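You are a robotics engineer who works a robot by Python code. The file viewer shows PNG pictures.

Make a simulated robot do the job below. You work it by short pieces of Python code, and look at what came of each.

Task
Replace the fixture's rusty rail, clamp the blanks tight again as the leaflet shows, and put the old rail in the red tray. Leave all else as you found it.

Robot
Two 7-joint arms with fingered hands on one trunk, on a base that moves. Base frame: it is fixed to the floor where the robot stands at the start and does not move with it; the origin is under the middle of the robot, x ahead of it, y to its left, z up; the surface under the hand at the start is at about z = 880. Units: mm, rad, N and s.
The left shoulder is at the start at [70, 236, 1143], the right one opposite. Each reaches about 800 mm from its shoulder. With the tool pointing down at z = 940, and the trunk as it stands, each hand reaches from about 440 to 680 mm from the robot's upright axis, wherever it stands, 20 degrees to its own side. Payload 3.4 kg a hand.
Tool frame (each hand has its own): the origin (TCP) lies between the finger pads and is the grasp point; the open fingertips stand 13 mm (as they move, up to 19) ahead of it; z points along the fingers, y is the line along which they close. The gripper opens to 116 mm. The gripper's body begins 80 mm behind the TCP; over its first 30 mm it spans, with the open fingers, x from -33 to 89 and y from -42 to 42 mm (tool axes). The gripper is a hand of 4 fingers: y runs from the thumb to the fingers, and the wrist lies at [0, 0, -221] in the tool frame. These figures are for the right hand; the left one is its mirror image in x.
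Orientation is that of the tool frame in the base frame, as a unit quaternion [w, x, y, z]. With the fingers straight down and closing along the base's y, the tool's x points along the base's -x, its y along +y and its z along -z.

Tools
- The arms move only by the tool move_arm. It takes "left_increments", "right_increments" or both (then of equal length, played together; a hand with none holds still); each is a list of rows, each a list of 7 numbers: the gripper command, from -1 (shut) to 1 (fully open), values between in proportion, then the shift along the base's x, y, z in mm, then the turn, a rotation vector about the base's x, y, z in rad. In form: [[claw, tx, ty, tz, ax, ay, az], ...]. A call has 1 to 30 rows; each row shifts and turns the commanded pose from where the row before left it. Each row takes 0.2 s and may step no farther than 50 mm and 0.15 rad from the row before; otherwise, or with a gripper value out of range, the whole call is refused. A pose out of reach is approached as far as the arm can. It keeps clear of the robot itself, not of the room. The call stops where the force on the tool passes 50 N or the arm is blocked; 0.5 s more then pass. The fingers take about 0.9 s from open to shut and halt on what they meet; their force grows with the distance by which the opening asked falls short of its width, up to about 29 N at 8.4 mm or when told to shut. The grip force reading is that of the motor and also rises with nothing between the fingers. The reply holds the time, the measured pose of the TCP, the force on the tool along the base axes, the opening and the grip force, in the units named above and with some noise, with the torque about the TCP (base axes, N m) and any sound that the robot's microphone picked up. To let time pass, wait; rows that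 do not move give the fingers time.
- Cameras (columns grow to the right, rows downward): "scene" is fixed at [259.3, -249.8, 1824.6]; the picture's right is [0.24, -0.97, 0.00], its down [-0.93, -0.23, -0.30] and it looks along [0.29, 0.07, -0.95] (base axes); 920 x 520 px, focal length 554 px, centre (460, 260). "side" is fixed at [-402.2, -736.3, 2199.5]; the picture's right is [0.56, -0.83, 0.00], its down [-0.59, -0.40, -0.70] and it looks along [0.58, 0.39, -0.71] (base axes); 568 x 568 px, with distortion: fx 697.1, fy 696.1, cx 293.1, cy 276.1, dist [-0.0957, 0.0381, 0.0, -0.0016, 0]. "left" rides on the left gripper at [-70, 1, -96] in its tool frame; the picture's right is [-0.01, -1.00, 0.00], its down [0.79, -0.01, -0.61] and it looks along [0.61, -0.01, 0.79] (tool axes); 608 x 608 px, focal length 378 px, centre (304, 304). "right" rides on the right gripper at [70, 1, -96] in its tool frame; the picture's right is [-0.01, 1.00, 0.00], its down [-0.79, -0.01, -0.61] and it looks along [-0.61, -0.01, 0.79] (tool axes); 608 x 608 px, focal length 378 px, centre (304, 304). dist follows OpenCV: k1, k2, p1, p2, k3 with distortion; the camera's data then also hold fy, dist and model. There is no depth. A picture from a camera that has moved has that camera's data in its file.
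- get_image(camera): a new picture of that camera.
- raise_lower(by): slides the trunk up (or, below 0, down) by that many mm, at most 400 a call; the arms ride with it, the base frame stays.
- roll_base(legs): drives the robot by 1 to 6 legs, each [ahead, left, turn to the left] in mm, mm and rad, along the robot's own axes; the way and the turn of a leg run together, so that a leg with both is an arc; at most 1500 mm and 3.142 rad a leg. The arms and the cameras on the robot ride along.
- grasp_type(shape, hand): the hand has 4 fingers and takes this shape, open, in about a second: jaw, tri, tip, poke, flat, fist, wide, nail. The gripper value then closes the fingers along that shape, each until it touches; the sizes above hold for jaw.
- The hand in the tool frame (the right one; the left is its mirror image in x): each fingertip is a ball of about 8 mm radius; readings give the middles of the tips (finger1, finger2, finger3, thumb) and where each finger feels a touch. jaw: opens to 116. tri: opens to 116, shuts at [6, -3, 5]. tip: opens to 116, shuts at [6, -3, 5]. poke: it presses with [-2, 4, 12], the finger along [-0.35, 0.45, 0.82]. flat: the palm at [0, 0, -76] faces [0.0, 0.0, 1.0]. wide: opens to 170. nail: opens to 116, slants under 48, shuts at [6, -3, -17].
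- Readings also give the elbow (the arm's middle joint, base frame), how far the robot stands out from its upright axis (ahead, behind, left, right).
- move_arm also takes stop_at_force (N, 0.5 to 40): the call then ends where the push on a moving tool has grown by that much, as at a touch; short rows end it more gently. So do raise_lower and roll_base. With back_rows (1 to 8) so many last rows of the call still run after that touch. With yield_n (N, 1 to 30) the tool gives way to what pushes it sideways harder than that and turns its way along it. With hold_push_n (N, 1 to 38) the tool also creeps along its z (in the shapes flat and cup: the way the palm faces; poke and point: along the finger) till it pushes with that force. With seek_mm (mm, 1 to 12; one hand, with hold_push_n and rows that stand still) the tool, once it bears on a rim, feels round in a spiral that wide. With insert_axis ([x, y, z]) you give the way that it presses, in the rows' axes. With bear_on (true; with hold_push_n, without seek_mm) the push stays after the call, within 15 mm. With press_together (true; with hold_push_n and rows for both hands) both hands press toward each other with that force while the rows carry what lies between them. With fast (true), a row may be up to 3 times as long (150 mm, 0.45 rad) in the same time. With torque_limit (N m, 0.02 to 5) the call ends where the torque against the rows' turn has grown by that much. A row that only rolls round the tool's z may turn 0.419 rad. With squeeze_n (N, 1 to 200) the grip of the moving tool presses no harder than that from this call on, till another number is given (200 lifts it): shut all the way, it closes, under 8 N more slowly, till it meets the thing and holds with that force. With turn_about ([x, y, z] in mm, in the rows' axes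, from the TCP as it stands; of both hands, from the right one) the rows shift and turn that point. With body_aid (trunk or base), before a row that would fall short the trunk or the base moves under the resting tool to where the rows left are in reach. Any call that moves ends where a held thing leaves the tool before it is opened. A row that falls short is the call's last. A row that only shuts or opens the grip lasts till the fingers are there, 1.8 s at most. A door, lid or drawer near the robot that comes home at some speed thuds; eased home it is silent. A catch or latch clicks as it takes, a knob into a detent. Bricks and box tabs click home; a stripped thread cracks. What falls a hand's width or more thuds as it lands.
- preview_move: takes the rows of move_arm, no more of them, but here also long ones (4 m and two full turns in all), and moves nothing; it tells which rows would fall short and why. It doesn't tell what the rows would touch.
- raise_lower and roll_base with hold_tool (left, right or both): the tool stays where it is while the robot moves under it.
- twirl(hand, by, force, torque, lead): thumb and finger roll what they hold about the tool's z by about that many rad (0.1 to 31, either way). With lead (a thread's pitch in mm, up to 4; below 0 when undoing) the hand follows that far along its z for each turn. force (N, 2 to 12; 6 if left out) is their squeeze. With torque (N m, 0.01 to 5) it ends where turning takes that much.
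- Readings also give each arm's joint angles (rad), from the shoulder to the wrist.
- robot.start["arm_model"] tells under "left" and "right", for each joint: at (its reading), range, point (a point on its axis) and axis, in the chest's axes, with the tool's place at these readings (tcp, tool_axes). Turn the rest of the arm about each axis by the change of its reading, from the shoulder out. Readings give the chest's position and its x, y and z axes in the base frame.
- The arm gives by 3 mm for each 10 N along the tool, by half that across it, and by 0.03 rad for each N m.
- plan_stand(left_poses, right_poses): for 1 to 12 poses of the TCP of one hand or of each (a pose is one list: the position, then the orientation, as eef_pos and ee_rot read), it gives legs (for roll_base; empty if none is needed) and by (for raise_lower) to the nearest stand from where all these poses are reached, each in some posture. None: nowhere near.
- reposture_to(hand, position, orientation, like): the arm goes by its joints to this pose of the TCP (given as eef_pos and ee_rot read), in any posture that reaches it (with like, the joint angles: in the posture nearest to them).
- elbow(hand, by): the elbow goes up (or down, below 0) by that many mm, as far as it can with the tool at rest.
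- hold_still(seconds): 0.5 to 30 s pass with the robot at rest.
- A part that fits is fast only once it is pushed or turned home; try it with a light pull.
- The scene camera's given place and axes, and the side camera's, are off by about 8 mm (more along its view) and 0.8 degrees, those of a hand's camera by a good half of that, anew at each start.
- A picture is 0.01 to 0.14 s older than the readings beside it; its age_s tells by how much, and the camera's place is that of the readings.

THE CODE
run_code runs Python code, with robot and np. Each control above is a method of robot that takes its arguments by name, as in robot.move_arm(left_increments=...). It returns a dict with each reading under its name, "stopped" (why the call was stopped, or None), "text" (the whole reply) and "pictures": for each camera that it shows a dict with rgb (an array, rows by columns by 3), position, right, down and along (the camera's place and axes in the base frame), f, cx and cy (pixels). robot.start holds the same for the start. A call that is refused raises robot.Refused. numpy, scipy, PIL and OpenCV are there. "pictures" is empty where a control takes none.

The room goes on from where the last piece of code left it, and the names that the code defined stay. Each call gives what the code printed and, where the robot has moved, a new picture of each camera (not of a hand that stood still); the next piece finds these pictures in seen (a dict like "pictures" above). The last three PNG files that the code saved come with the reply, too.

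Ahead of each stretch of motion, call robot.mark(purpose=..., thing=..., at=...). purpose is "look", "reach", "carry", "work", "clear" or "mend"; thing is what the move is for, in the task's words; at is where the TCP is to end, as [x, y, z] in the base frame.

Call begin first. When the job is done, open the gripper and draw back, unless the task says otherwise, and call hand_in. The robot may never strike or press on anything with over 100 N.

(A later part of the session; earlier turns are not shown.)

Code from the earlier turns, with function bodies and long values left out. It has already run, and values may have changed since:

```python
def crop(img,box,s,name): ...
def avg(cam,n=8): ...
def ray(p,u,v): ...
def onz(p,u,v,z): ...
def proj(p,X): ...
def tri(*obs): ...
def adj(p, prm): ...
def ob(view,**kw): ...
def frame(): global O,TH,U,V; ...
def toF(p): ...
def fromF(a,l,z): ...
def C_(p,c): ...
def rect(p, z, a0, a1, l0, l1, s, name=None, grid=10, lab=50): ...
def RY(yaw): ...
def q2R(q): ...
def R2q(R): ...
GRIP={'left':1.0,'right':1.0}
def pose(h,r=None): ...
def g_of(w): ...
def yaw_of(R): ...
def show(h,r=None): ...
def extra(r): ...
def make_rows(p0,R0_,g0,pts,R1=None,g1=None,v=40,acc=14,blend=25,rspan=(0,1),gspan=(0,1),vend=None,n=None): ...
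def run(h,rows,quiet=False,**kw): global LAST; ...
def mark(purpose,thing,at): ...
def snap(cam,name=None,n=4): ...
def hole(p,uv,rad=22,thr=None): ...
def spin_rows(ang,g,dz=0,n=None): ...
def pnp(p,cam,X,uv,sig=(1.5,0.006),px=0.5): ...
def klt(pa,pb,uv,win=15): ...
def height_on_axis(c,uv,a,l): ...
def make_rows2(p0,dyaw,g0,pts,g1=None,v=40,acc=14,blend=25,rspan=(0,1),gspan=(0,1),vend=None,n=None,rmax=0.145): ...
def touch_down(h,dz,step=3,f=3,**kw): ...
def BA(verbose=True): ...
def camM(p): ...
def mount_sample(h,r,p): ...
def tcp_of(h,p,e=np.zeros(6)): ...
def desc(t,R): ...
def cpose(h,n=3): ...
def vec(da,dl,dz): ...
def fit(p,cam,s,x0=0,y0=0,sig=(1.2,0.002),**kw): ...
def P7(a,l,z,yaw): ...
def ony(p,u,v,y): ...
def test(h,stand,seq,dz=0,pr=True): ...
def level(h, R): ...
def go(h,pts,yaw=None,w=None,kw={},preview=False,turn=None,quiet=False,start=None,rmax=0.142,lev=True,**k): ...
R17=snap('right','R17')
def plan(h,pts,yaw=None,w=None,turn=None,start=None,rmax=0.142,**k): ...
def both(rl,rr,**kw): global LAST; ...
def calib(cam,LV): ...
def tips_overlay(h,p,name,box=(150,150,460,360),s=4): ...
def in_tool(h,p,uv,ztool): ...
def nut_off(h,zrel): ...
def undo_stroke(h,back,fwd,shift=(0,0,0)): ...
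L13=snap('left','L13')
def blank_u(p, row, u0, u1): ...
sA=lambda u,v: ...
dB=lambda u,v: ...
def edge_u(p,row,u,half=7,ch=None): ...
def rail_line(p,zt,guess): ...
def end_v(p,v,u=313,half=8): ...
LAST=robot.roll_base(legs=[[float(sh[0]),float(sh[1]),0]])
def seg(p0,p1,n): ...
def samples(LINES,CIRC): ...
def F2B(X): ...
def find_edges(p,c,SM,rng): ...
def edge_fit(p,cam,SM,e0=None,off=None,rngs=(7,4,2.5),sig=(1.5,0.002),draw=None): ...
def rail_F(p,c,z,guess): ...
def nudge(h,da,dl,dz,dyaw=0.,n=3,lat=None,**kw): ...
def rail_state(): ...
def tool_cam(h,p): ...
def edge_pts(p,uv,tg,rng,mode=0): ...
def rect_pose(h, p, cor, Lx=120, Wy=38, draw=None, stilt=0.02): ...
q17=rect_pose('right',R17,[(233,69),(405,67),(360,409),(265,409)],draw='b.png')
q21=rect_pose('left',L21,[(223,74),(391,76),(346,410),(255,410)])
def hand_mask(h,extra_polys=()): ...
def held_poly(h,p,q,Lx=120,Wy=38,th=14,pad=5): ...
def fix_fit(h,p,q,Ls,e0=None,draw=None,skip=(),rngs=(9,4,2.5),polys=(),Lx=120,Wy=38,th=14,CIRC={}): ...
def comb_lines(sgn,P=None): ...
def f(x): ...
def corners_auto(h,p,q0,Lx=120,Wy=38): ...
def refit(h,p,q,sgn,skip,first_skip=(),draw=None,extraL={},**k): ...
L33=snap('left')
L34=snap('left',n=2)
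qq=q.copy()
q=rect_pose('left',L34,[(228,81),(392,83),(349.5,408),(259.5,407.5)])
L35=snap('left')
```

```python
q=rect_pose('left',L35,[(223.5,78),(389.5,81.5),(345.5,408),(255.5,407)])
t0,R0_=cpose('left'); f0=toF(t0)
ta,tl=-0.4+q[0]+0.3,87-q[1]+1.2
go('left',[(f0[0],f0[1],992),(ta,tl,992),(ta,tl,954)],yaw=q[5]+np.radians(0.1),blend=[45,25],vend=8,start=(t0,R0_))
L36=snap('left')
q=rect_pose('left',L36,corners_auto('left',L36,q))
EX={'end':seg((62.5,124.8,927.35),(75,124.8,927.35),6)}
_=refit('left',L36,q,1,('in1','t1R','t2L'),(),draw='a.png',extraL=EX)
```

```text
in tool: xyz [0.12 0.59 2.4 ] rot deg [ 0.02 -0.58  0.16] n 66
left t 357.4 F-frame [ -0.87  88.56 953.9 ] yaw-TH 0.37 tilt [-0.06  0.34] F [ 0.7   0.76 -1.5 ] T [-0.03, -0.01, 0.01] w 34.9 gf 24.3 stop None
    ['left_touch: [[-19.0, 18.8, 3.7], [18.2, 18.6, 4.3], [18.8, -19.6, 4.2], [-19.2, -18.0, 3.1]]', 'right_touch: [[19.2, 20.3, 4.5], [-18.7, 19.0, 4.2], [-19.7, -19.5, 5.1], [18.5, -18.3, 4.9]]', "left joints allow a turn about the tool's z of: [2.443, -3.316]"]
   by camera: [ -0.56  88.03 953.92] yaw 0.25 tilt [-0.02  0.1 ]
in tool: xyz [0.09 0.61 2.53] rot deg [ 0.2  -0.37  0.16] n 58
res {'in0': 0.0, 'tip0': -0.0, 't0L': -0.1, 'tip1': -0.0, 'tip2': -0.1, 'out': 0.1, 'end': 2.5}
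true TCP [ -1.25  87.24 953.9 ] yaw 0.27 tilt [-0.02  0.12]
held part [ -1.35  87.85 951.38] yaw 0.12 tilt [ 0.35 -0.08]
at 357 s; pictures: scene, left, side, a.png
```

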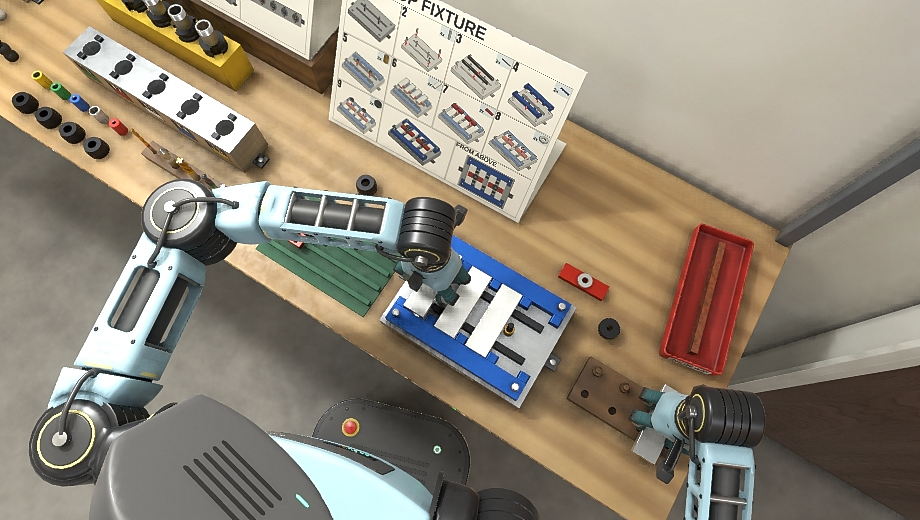

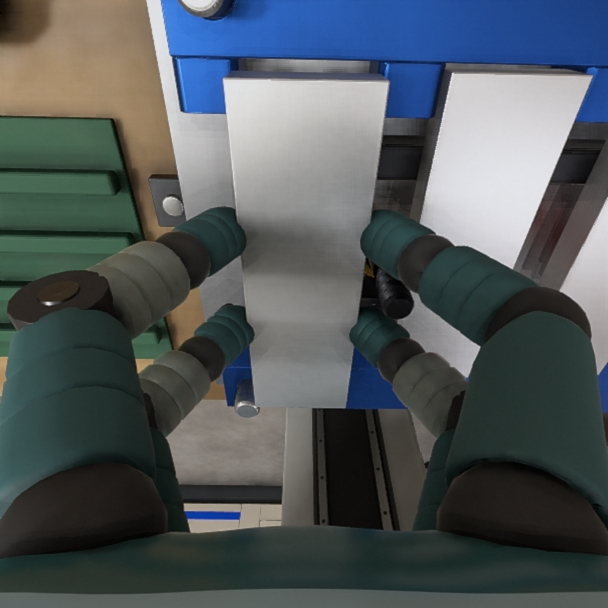

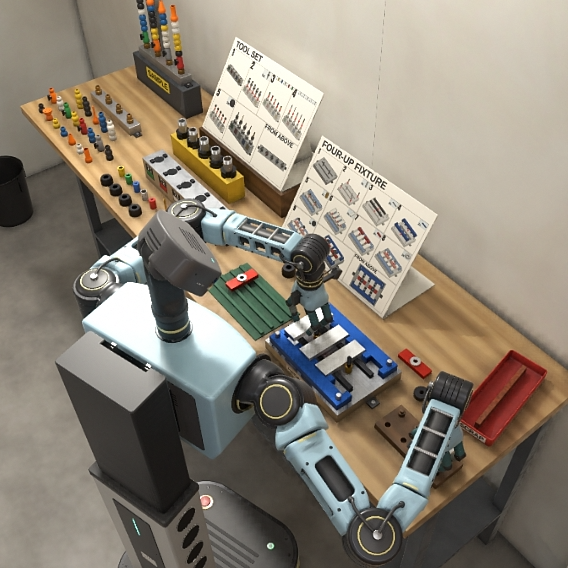

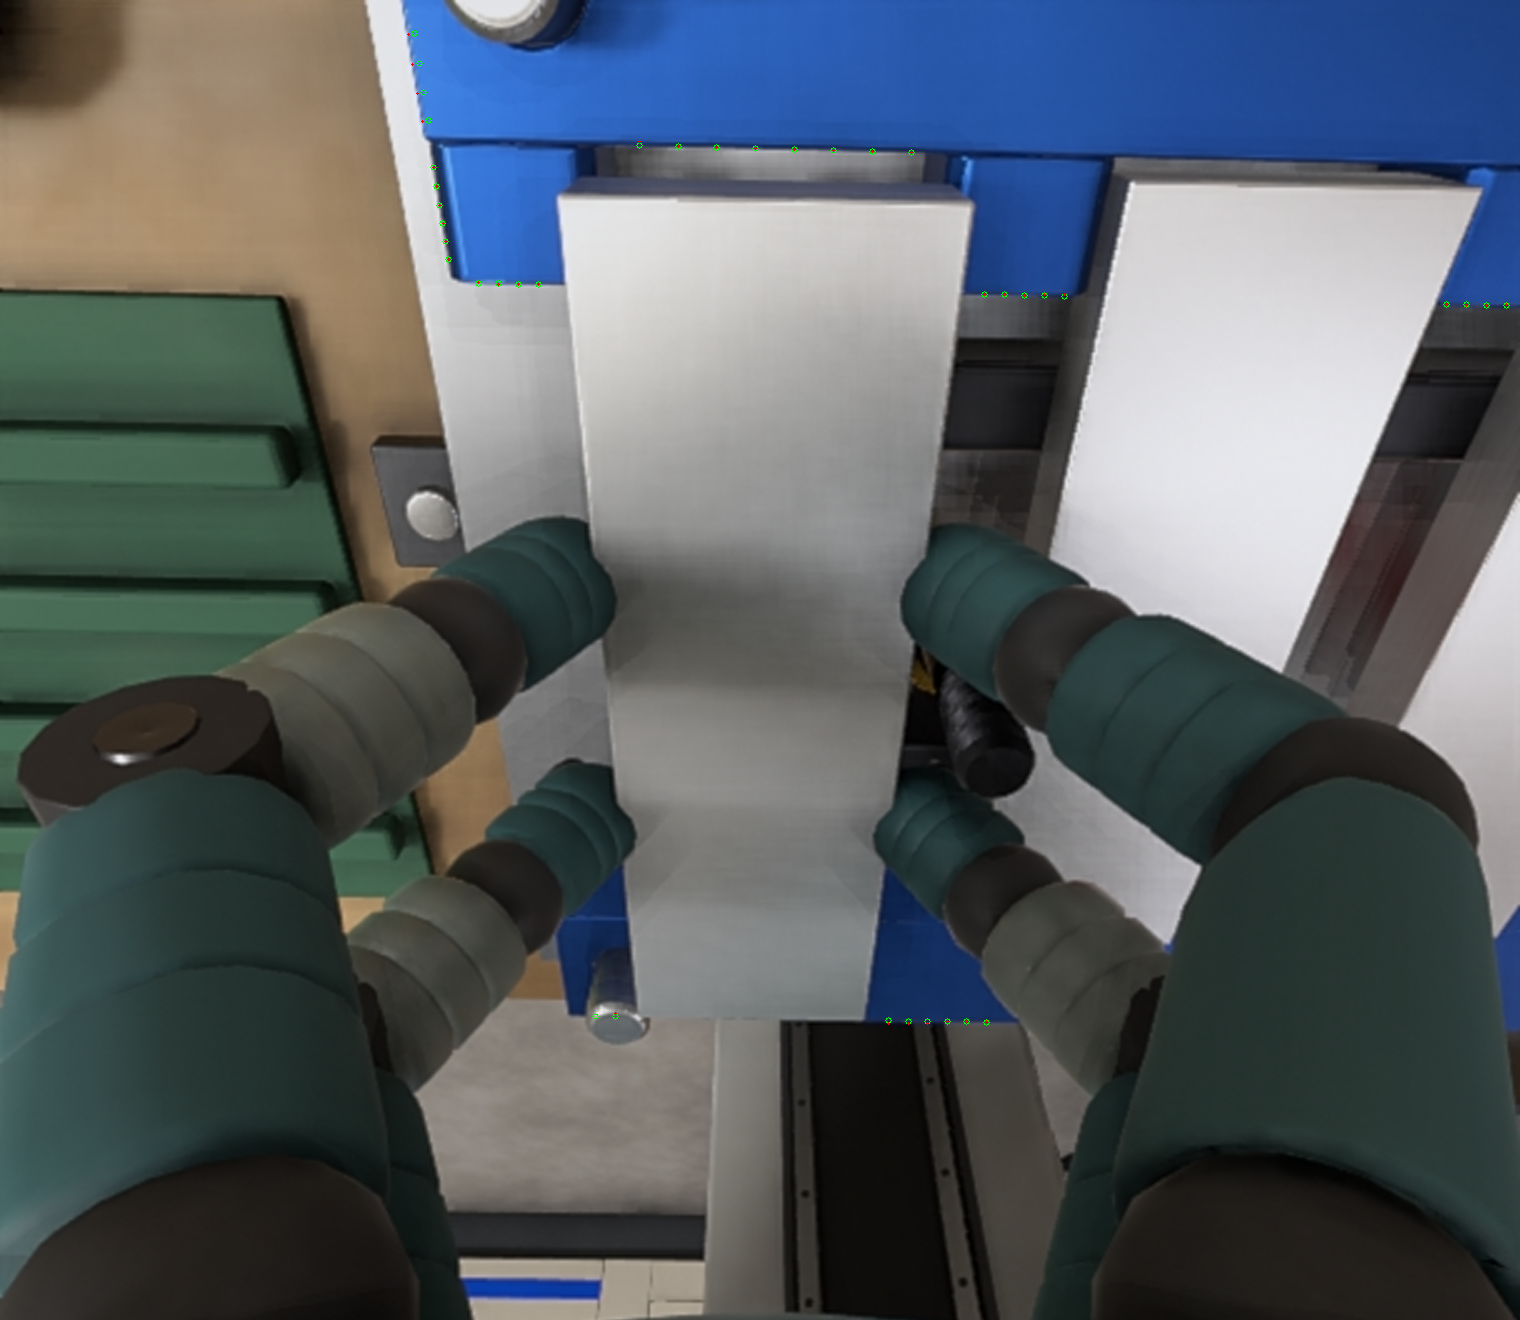

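```python
r1=refit('left',L36,q,1,('in1','t2L'),('t1R',))
q13=rect_pose('left',L13,corners_auto('left',L13,q21)); print(corners_auto('left',L13,q13)); r2=refit('left',L13,q13,1,('in1','t2L'),('t1R',),draw='a.png')
```

```text
res {'in0': 0.1, 'tip0': -0.2, 't0L': -0.1, 'tip1': -0.2, 't1R': 0.1, 'tip2': -0.0, 'out': -0.8}
true TCP [ -1.27  86.97 954.45] yaw 0.27 tilt [0.22 0.17]
held part [ -1.36  87.59 951.93] yaw 0.12 tilt [ 0.59 -0.03]
in tool: xyz [-0.63 -0.09 -0.48] rot deg [0.07 0.03 0.24] n 69
[[223.95  75.52]
 [395.91  79.24]
 [347.87 414.5 ]
 [255.94 413.15]]
res {'tip0': -0.0, 't0L': -0.0, 'tip1': 0.0, 't1R': 0.1, 'out': 0.0}
true TCP [ -1.    87.6  933.09] yaw -0.02 tilt [0.23 0.34]
held part [ -0.37  87.51 933.58] yaw -0.26 tilt [0.2  0.27]
at 357 s; pictures: a.png
```

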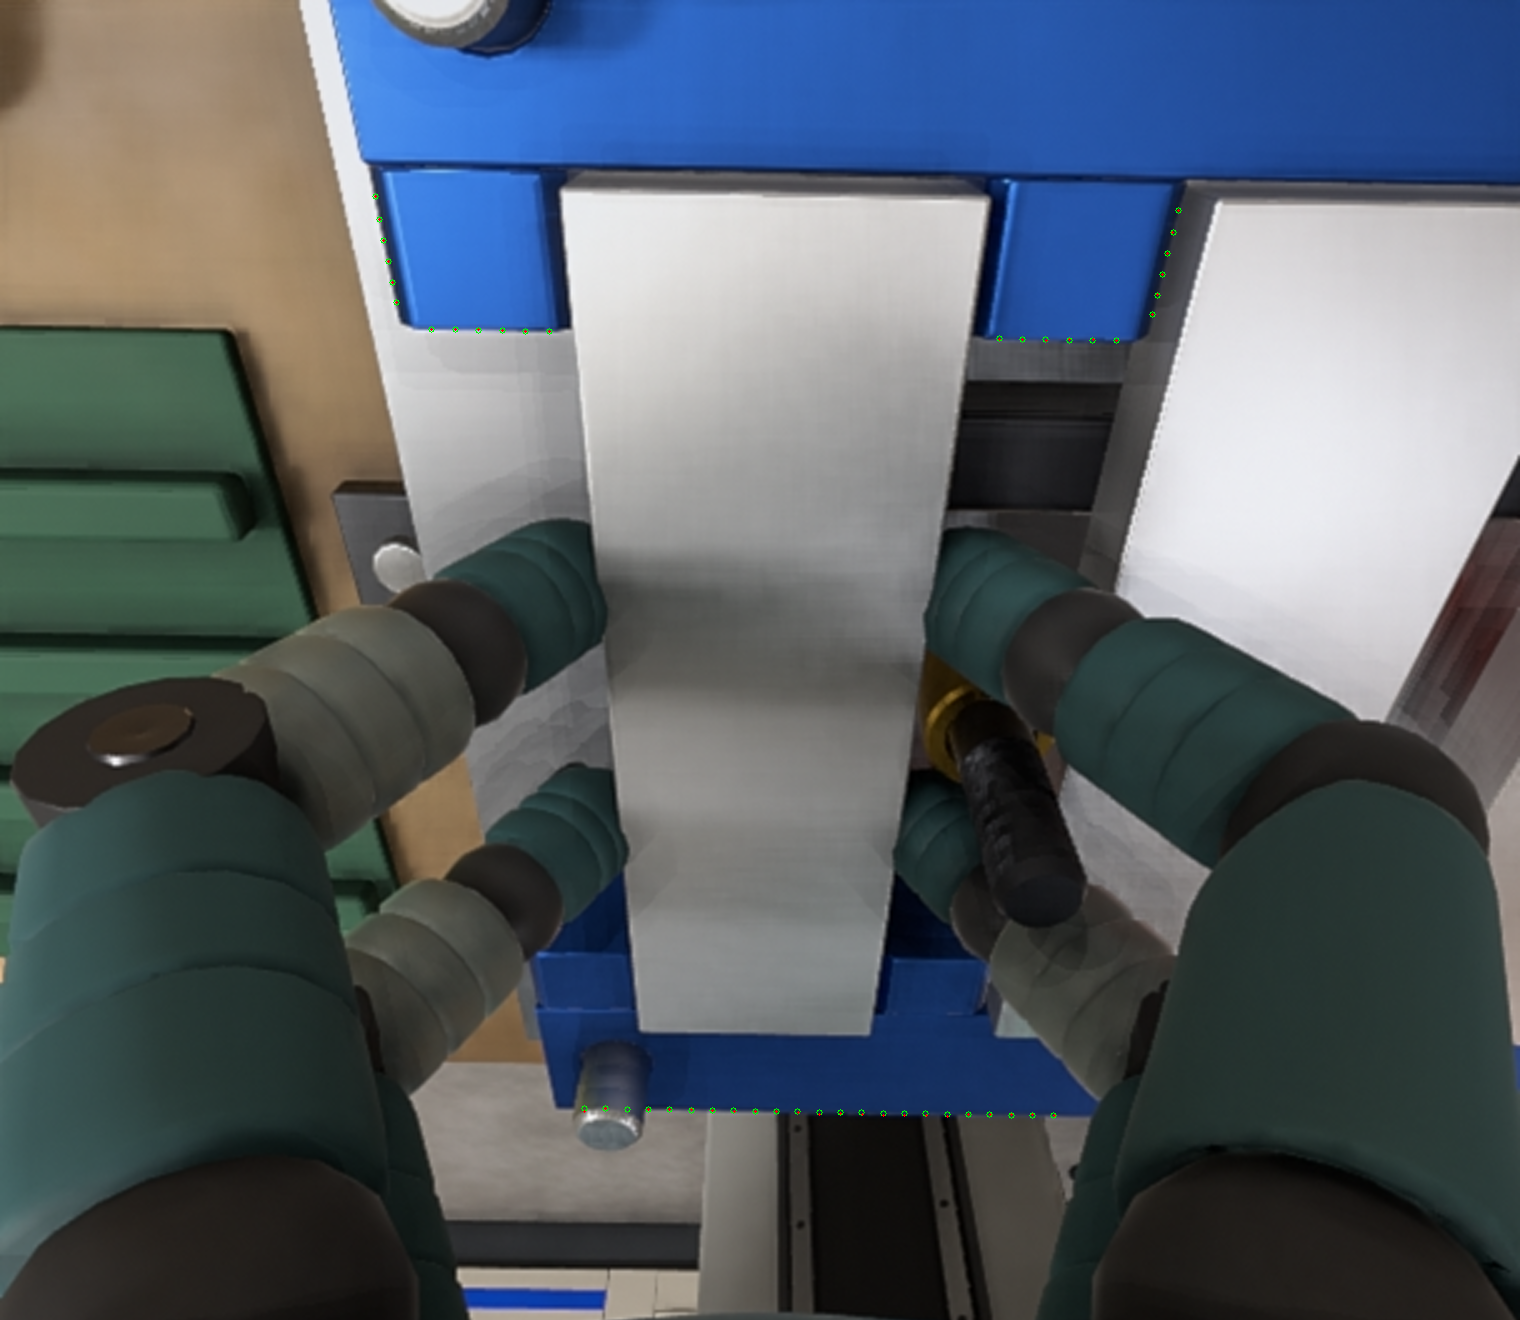

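```python
nudge('left',1.4,-0.5,-7.2,dyaw=-0.15,n=3,stop_at_force=4)
L37=snap('left')
q=rect_pose('left',L37,corners_auto('left',L37,q))
r=refit('left',L37,q,1,('in1','t2L'),('t1R',))
```

```text
left t 358.5 F-frame [  2.22  88.1  946.3 ] yaw-TH 0.37 tilt [-0.04  0.23] F [ 0.28  0.09 -1.5 ] T [-0.03, -0.02, 0.03] w 34.9 gf 24.0 stop None
    ['left_touch: [[-19.0, 19.3, 3.8], [19.4, 19.0, 4.6], [19.0, -19.7, 4.4], [-19.0, -19.7, 2.4]]', 'right_touch: [[20.0, 20.2, 3.8], [-18.7, 19.4, 4.3], [-18.1, -18.8, 4.8], [18.5, -18.2, 4.2]]', "left joints allow a turn about the tool's z of: [2.443, -3.316]"]
in tool: xyz [0.05 0.6  2.49] rot deg [ 0.06 -0.37  0.14] n 63
res {'in0': 0.2, 'tip0': -0.1, 't0L': -0.1, 'tip1': 0.0, 't1R': 0.2, 'tip2': 0.2, 'out': -0.0}
true TCP [ -0.15  86.46 947.43] yaw 0.25 tilt [0.29 0.21]
held part [ -0.18  87.07 944.94] yaw 0.11 tilt [0.65 0.15]
at 359 s; pictures: scene, left, side
```

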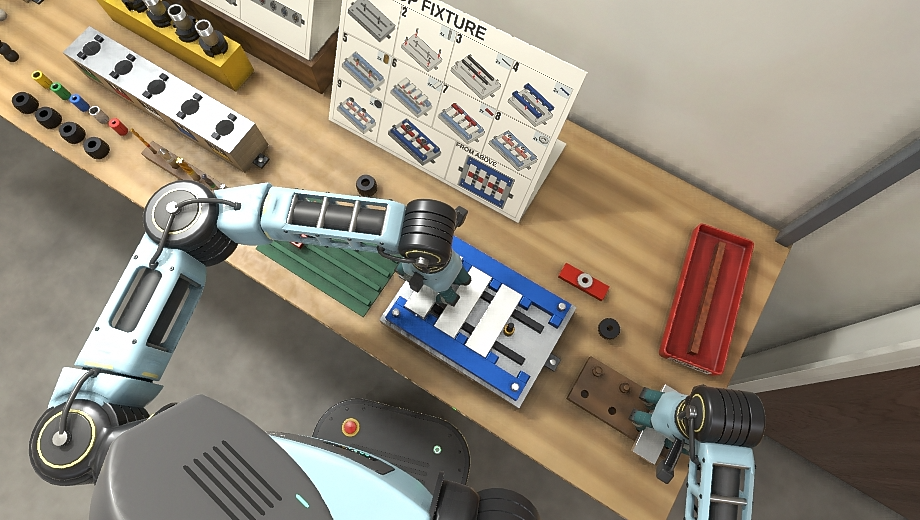

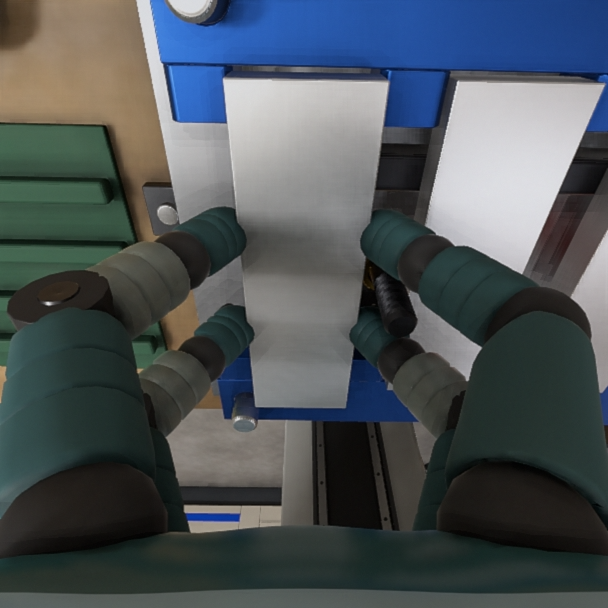

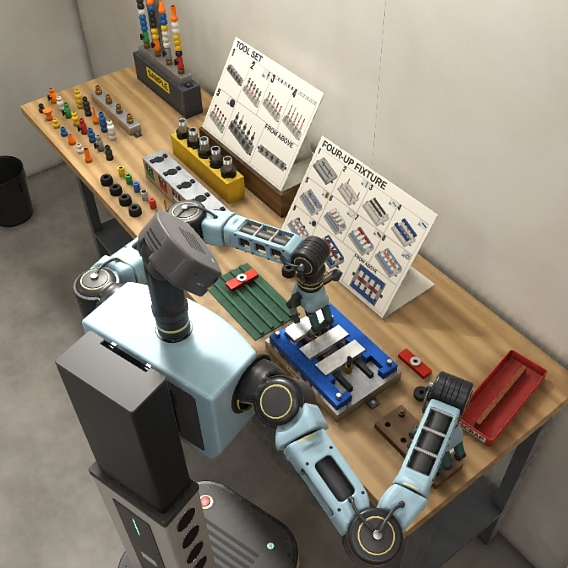

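```python
g=GRIP['left']
run('left',[[g,0,0,-2.7,0,0,0]]*5,stop_at_force=5)
L38=snap('left')
q=rect_pose('left',L38,corners_auto('left',L38,q))
r=refit('left',L38,q,1,('in1','t2L'),('t1R',))
```

```text
left t 360.0 F-frame [  1.24  87.57 941.8 ] yaw-TH 0.49 tilt [0.55 0.21] F [0.13 0.88 1.7 ] T [-0.06, -0.21, 0.04] w 35.0 gf 23.5 stop stopped in row 5 (left hand): the force on the tool changed by as much as was asked; the commanded pose now lies on the row's line, as far along as the tool got
    ['left_touch: [[-19.1, 19.7, 3.6], [18.8, 19.4, 3.9], [19.0, -18.9, 4.0], [-19.6, -19.1, 2.7]]', 'right_touch: [[19.2, 20.4, 4.6], [-19.1, 18.6, 3.3], [-18.6, -19.1, 4.7], [18.6, -17.5, 4.1]]', "left joints allow a turn about the tool's z of: [2.443, -3.316]", "stopped in row 5 (left hand): the force on the tool changed by as much as was asked; the commanded pose now lies on the row's line, as far along as the tool got"]
in tool: xyz [0.13 0.62 2.38] rot deg [-0.12 -1.74  0.06] n 64
res {'tip0': 0.0, 't0L': -0.0, 'tip1': -0.0, 't1R': 0.1, 'tip2': 0.5, 'out': 0.0}
true TCP [  0.62  86.34 941.45] yaw 0.23 tilt [0.8 0.2]
held part [  0.52  86.97 939.07] yaw 0.18 tilt [2.54 0.32]
at 360 s; pictures: scene, left, side
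```

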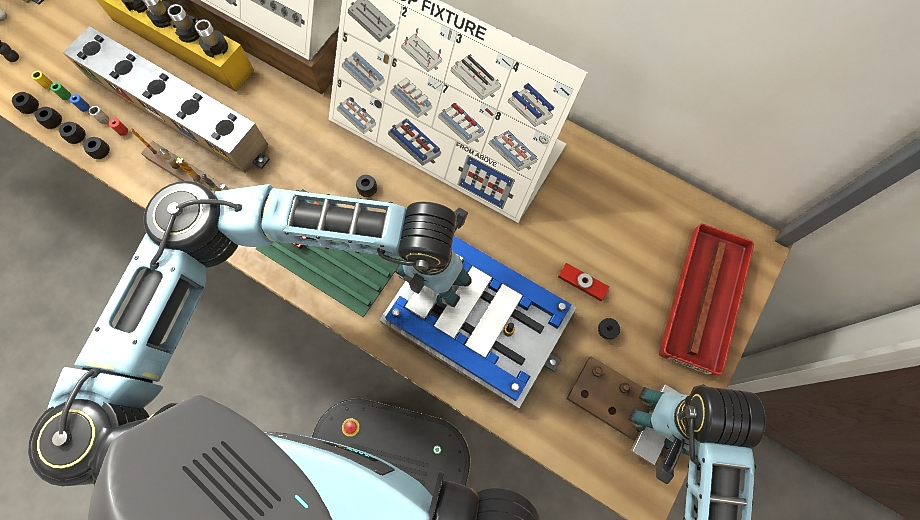

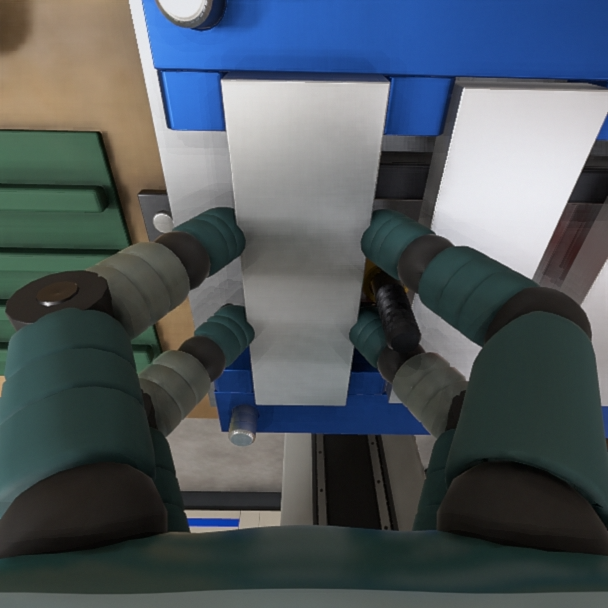

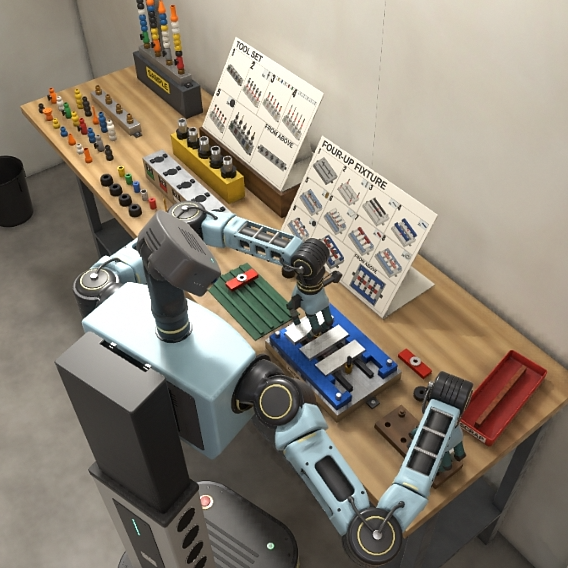

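```python
nudge('left',-1.0,0.0,0.6,n=2)
L39=snap('left')
q=rect_pose('left',L39,corners_auto('left',L39,q))
r=refit('left',L39,q,1,('in1','t2L'),('t1R',))
```

```text
left t 360.9 F-frame [ -0.06  87.04 941.3 ] yaw-TH 0.37 tilt [0.19 0.26] F [ 0.28  0.09 -2.7 ] T [0.0, 0.01, 0.02] w 35.0 gf 24.1 stop None
    ['left_touch: [[-19.0, 18.7, 4.6], [18.4, 18.8, 3.1], [18.7, -19.2, 3.6], [-18.8, -19.1, 3.2]]', 'right_touch: [[19.3, 20.2, 4.0], [-18.8, 18.6, 3.9], [-19.8, -18.8, 4.7], [19.0, -18.1, 4.0]]', "left joints allow a turn about the tool's z of: [2.443, -3.316]"]
in tool: xyz [0.08 0.56 2.37] rot deg [-0.24 -0.7   0.17] n 63
res {'tip0': -0.0, 't0L': -0.1, 'tip1': -0.1, 't1R': 0.2, 'tip2': 0.6, 'out': 0.0}
true TCP [ -0.54  86.99 941.59] yaw 0.20 tilt [0.35 0.17]
held part [ -0.61  87.56 939.22] yaw 0.03 tilt [1.05 0.41]
at 361 s; pictures: scene, side
```

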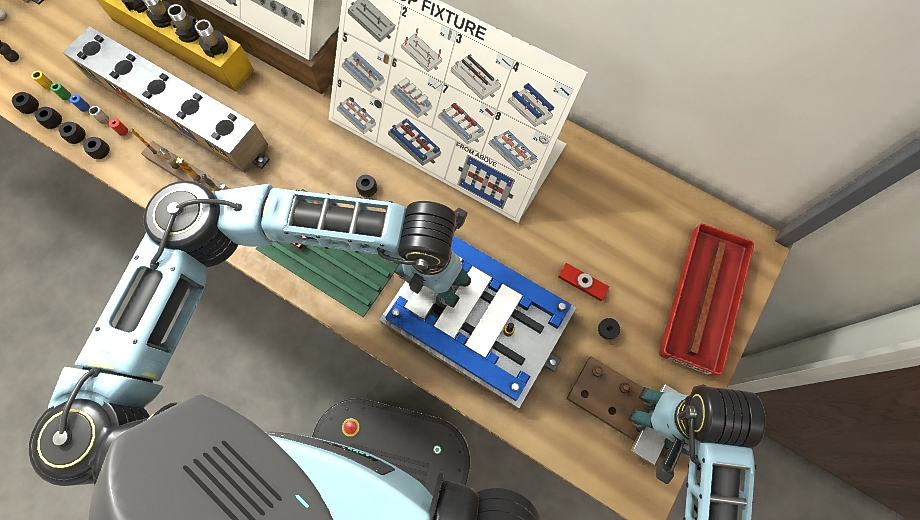

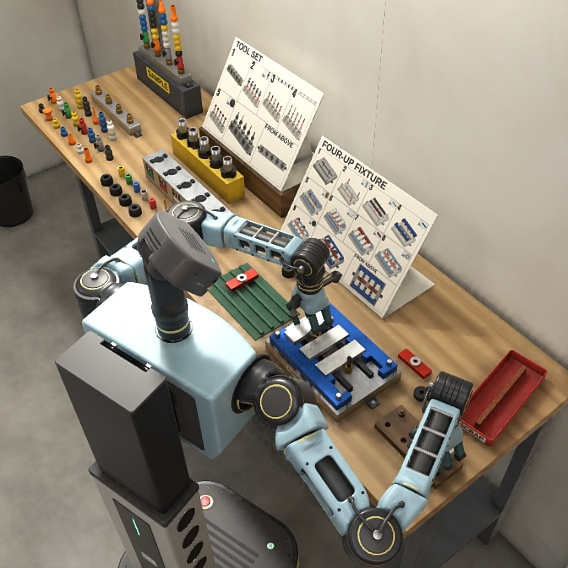

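```python
nudge('left',-0.1,-0.3,-7.4,n=3,lat=1,stop_at_force=5)
L40=snap('left')
q=rect_pose('left',L40,corners_auto('left',L40,q))
r=refit('left',L40,q,1,('in1','t2L'),('t1R',))
```

```text
left t 361.8 F-frame [ -0.78  87.01 934.1 ] yaw-TH 0.37 tilt [0.06 0.36] F [0.92 0.72 2.6 ] T [0.05, 0.07, 0.0] w 35.0 gf 23.4 stop None
    ['left_touch: [[-19.1, 19.5, 3.2], [19.6, 18.5, 4.2], [18.6, -18.7, 4.0], [-19.4, -19.1, 2.7]]', 'right_touch: [[19.2, 20.0, 3.9], [-20.0, 18.9, 3.7], [-19.2, -19.5, 4.6], [19.1, -17.9, 4.1]]', "left joints allow a turn about the tool's z of: [2.443, -3.316]"]
in tool: xyz [0.09 0.63 2.29] rot deg [-0.02 -0.11  0.23] n 63
res {'in0': 0.2, 'tip0': -0.1, 't0L': -0.1, 'tip1': 0.0, 't1R': 0.2, 'out': -0.0}
true TCP [ -1.11  86.44 935.88] yaw 0.21 tilt [0.34 0.13]
held part [ -1.19  87.07 933.59] yaw -0.02 tilt [0.44 0.16]
at 362 s; pictures: scene, left, side
```

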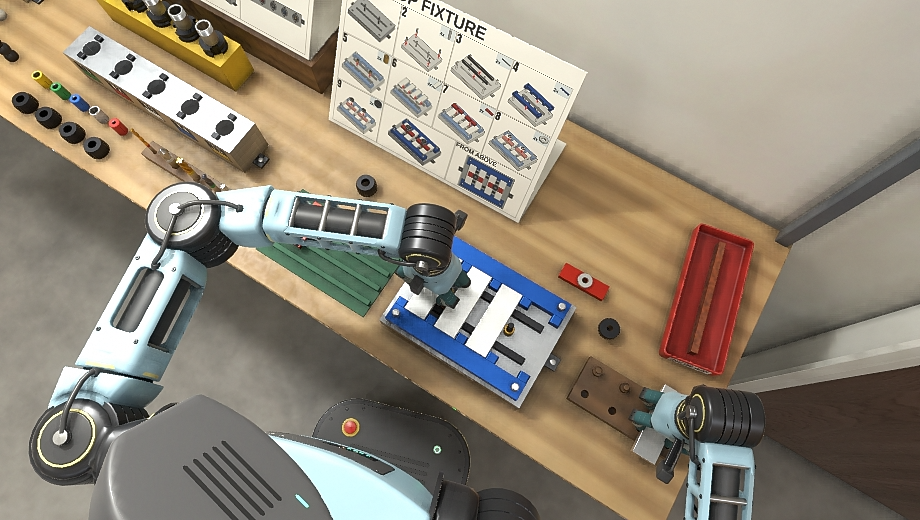

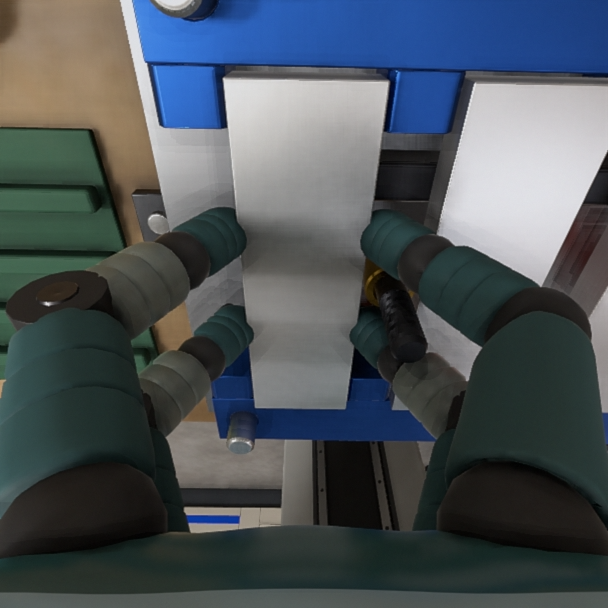

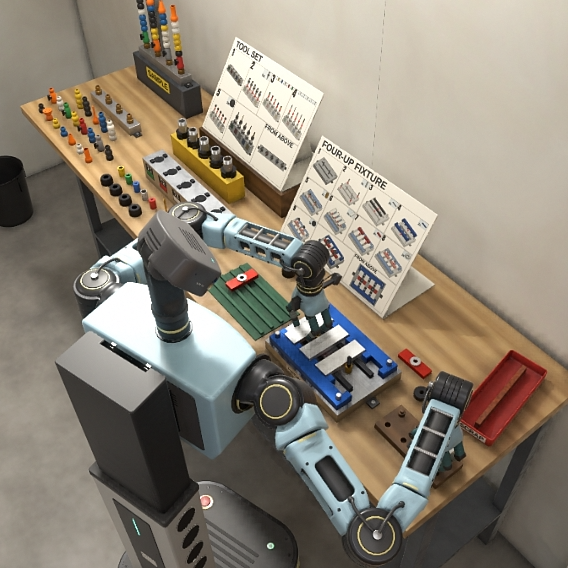

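```python
mark('clear','blank',(-1,87,985))
run('left',[[g_of(43.5)]+vec(0,0.6,0.3)+[0,0,0]],quiet=True); print(LAST.get('left_touch'))
mark('reach','strap',(-19.5,345.1,906))
t0,R0_=cpose('left'); f0=toF(t0)
go('left',[(f0[0],f0[1],990),(-19.5,345.5,990),(-19.5,345.5,932)],yaw=0.,w=43.5,blend=[22,45],rspan=(0.2,0.8),vend=9,start=(t0,R0_))
L41=snap('left'); crop(L41['rgb'],(150,60,470,420),3,'a.png')
```

```text
[None, None, [18.7, -39.4, -1.3], [-19.7, -38.9, -0.7]]
left t 366.0 F-frame [-17.29 346.23 932.6 ] yaw-TH -0.10 tilt [0.04 0.47] F [-0.82  0.89 -0.3 ] T [-0.03, 0.01, -0.03] w 43.4 gf 0.1 stop None
    ['right_touch: [[19.4, 20.0, 4.3], [-18.6, 18.9, 3.5], [-19.0, -19.7, 4.8], [19.4, -18.5, 3.9]]', "left joints allow a turn about the tool's z of: [2.094, -3.84]"]
   by camera: [-18.52 346.15 932.33] yaw -0.27 tilt [0.05 0.26]
at 366 s; pictures: scene, left, side, a.png
```

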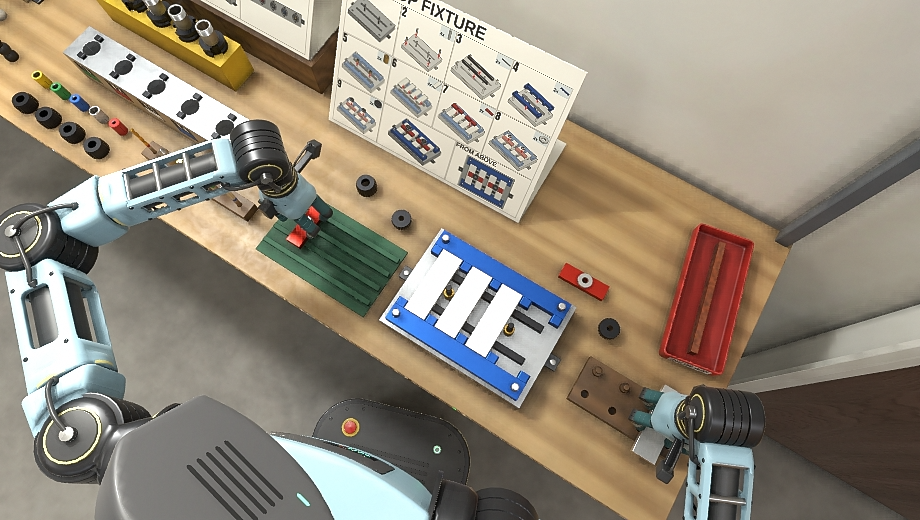

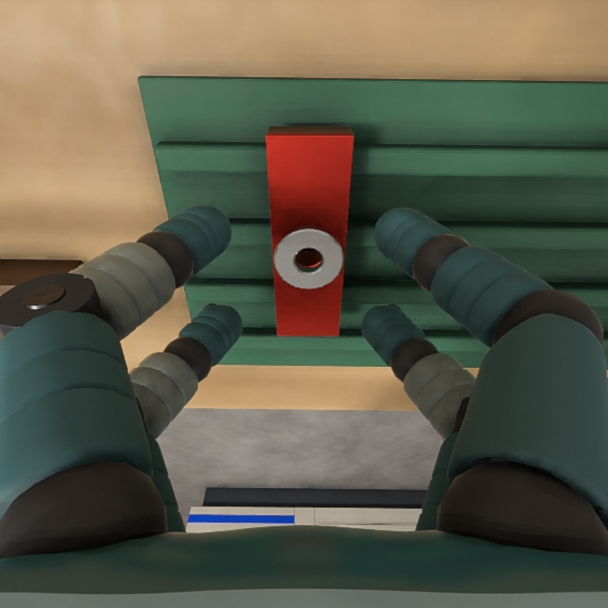

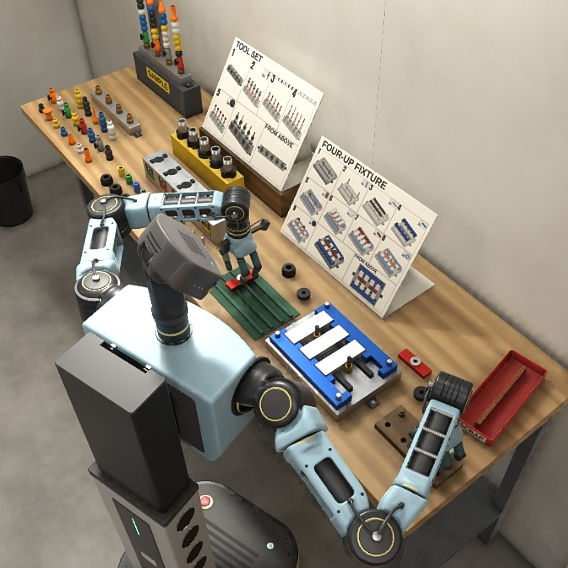

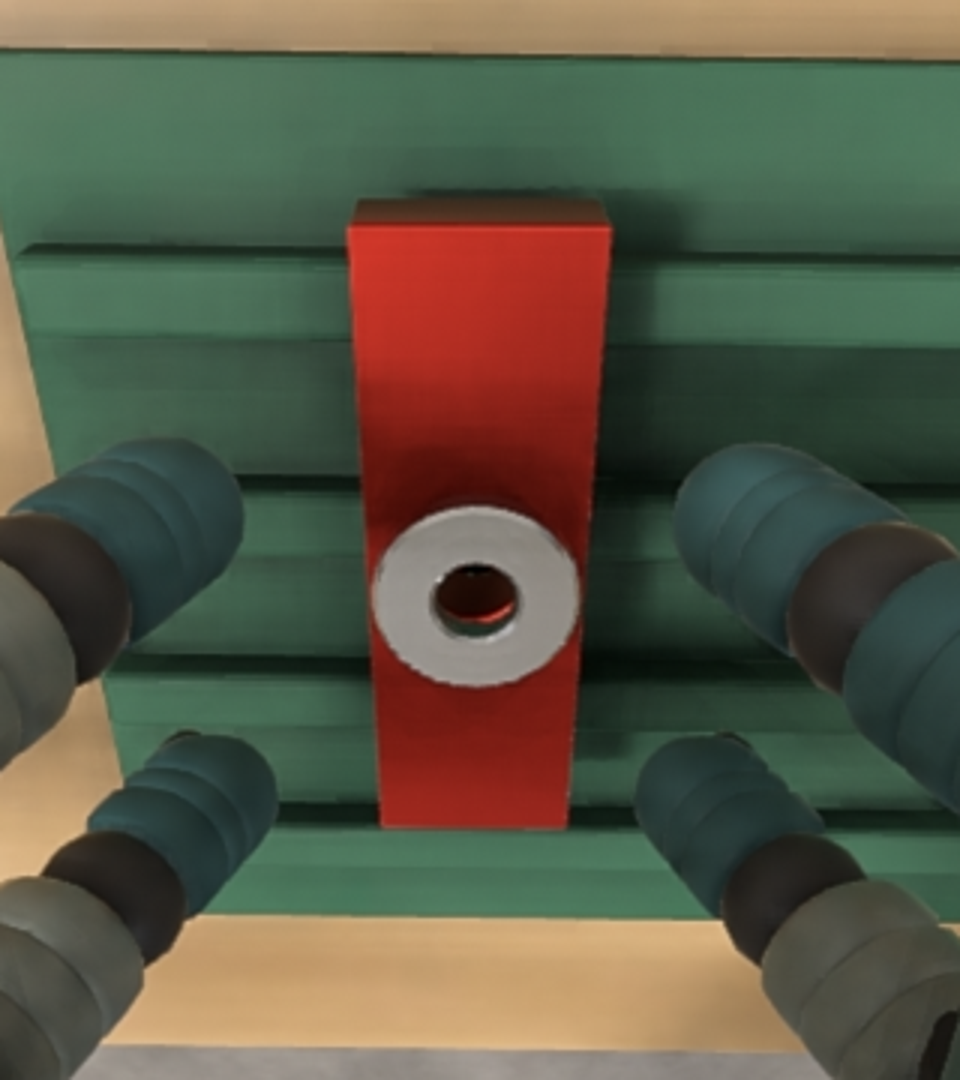

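```python
mark('carry','blank',(0,-87,936))
run('right',[[-1,0,0,1.5,0,0,0],[-1,0,0,2,0,0,0],[-1,0,0,2.5,0,0,0]],squeeze_n=24)
print(LAST['right_fingertips'])
R37=snap('right'); crop(R37['rgb'],(150,0,470,450),2,'a.png')
```

```text
right t 367.3 F-frame [  -0.33 -333.07  917.1 ] yaw-TH 0.49 tilt [-0.32 -0.17] F [ 0.41  0.35 -0.7 ] T [-0.01, 0.0, 0.0] w 32.7 gf 24.2 stop None
    ['right_touch: [[19.1, 20.5, 3.7], [-19.1, 18.8, 3.6], [-19.4, -18.8, 5.5], [19.1, -18.2, 4.1]]', "right joints allow a turn about the tool's z of: [1.047, -4.887]"]
[[18.3, 24.0, 3.8], [-18.8, 24.2, 3.4], [-19.9, -22.4, 4.2], [19.1, -23.2, 4.4]]
at 367 s; pictures: scene, right, side, a.png
```

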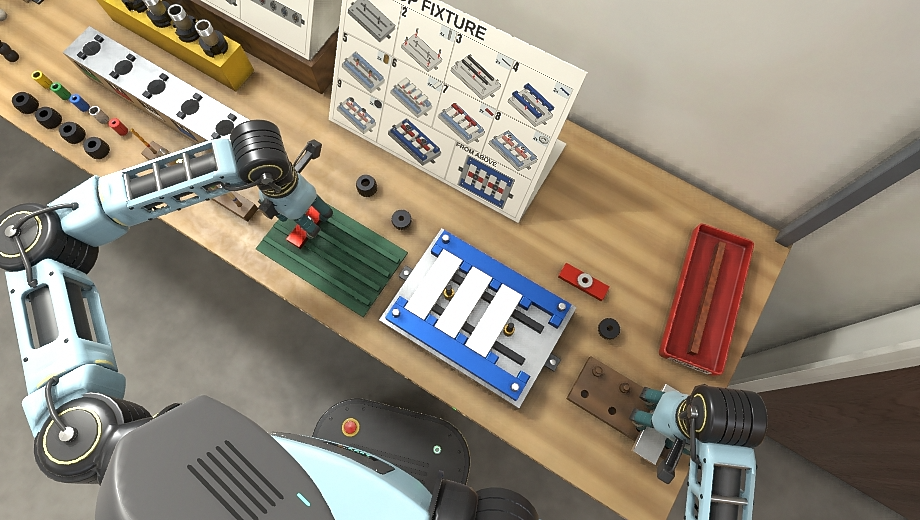

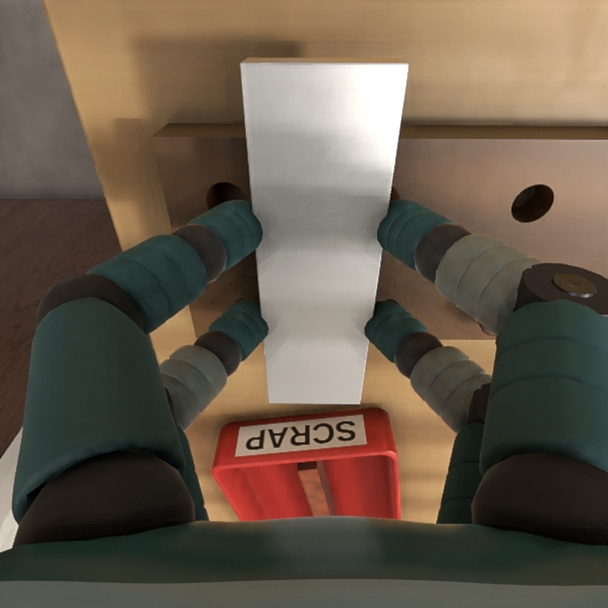

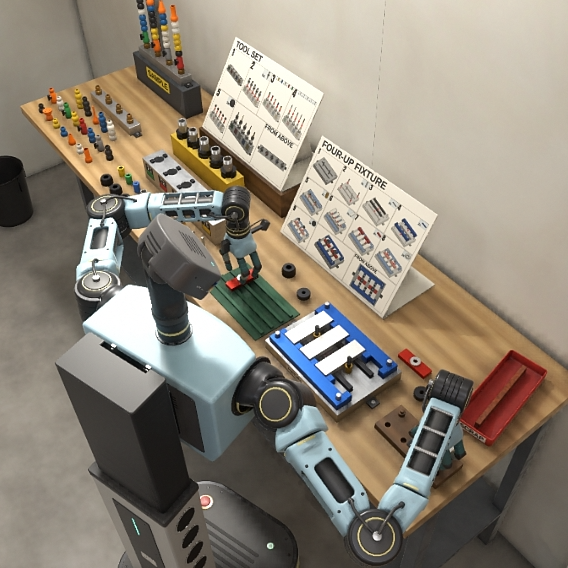

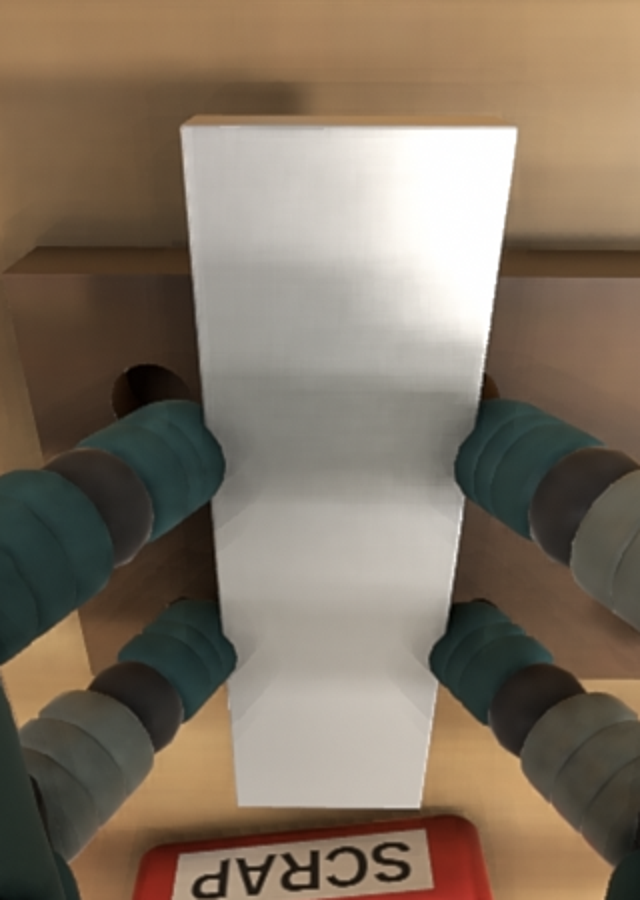

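```python
q=rect_pose('right',R37,[(240.5,63),(408.5,64),(360,404),(269,403)])
t0,R0_=cpose('right'); f0=toF(t0)
ta,tl=-0.3+q[0],-87-q[1]-1.0
go('right',[(f0[0],f0[1],992),(ta,tl,992),(ta,tl,954)],yaw=q[5],blend=[45,25],vend=8,start=(t0,R0_))
R38=snap('right')
q=rect_pose('right',R38,corners_auto('right',R38,q))
r=refit('right',R38,q,-1,('in2','t2R'),('t3L',),draw='a.png')
r17=refit('right',R17,q17,-1,('in2','t2R'),('t3L',))
```

```text
in tool: xyz [0.79 0.77 2.87] rot deg [-0.79 -0.06  0.27] n 64
right t 370.4 F-frame [  0.79 -88.69 955.6 ] yaw-TH 0.49 tilt [-0.32 -0.17] F [-0.04 -0.85 -3.2 ] T [0.01, 0.01, 0.01] w 32.7 gf 24.0 stop None
    ['right_touch: [[19.3, 20.8, 4.9], [-19.6, 19.0, 3.5], [-18.9, -18.7, 5.2], [19.2, -18.4, 3.5]]', "right joints allow a turn about the tool's z of: [0.0, -5.934]"]
   by camera: [  2.7  -90.6  953.77] yaw 0.34 tilt [-0.19 -0.18]
in tool: xyz [0.59 0.86 2.97] rot deg [-0.09 -0.27  0.37] n 64
res {'in3': 0.4, 'tip3': 0.1, 't3L': -0.1, 'tip4': -0.4, 't4R': 0.1, 'out': -1.0}
true TCP [  2.   -91.93 952.04] yaw 0.42 tilt [ 0.14 -0.2 ]
held part [  1.41 -91.08 949.07] yaw 0.05 tilt [ 0.42 -0.11]
res {'tip3': 0.2, 'tip4': -0.1, 't4R': -0.0, 'out': 0.0}
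true TCP [ -0.52 -87.46 932.78] yaw 0.16 tilt [-0.26 -0.13]
held part [ -0.64 -87.69 932.69] yaw 0.24 tilt [-0.32 -0.04]
at 370 s; pictures: scene, right, side, a.png
```

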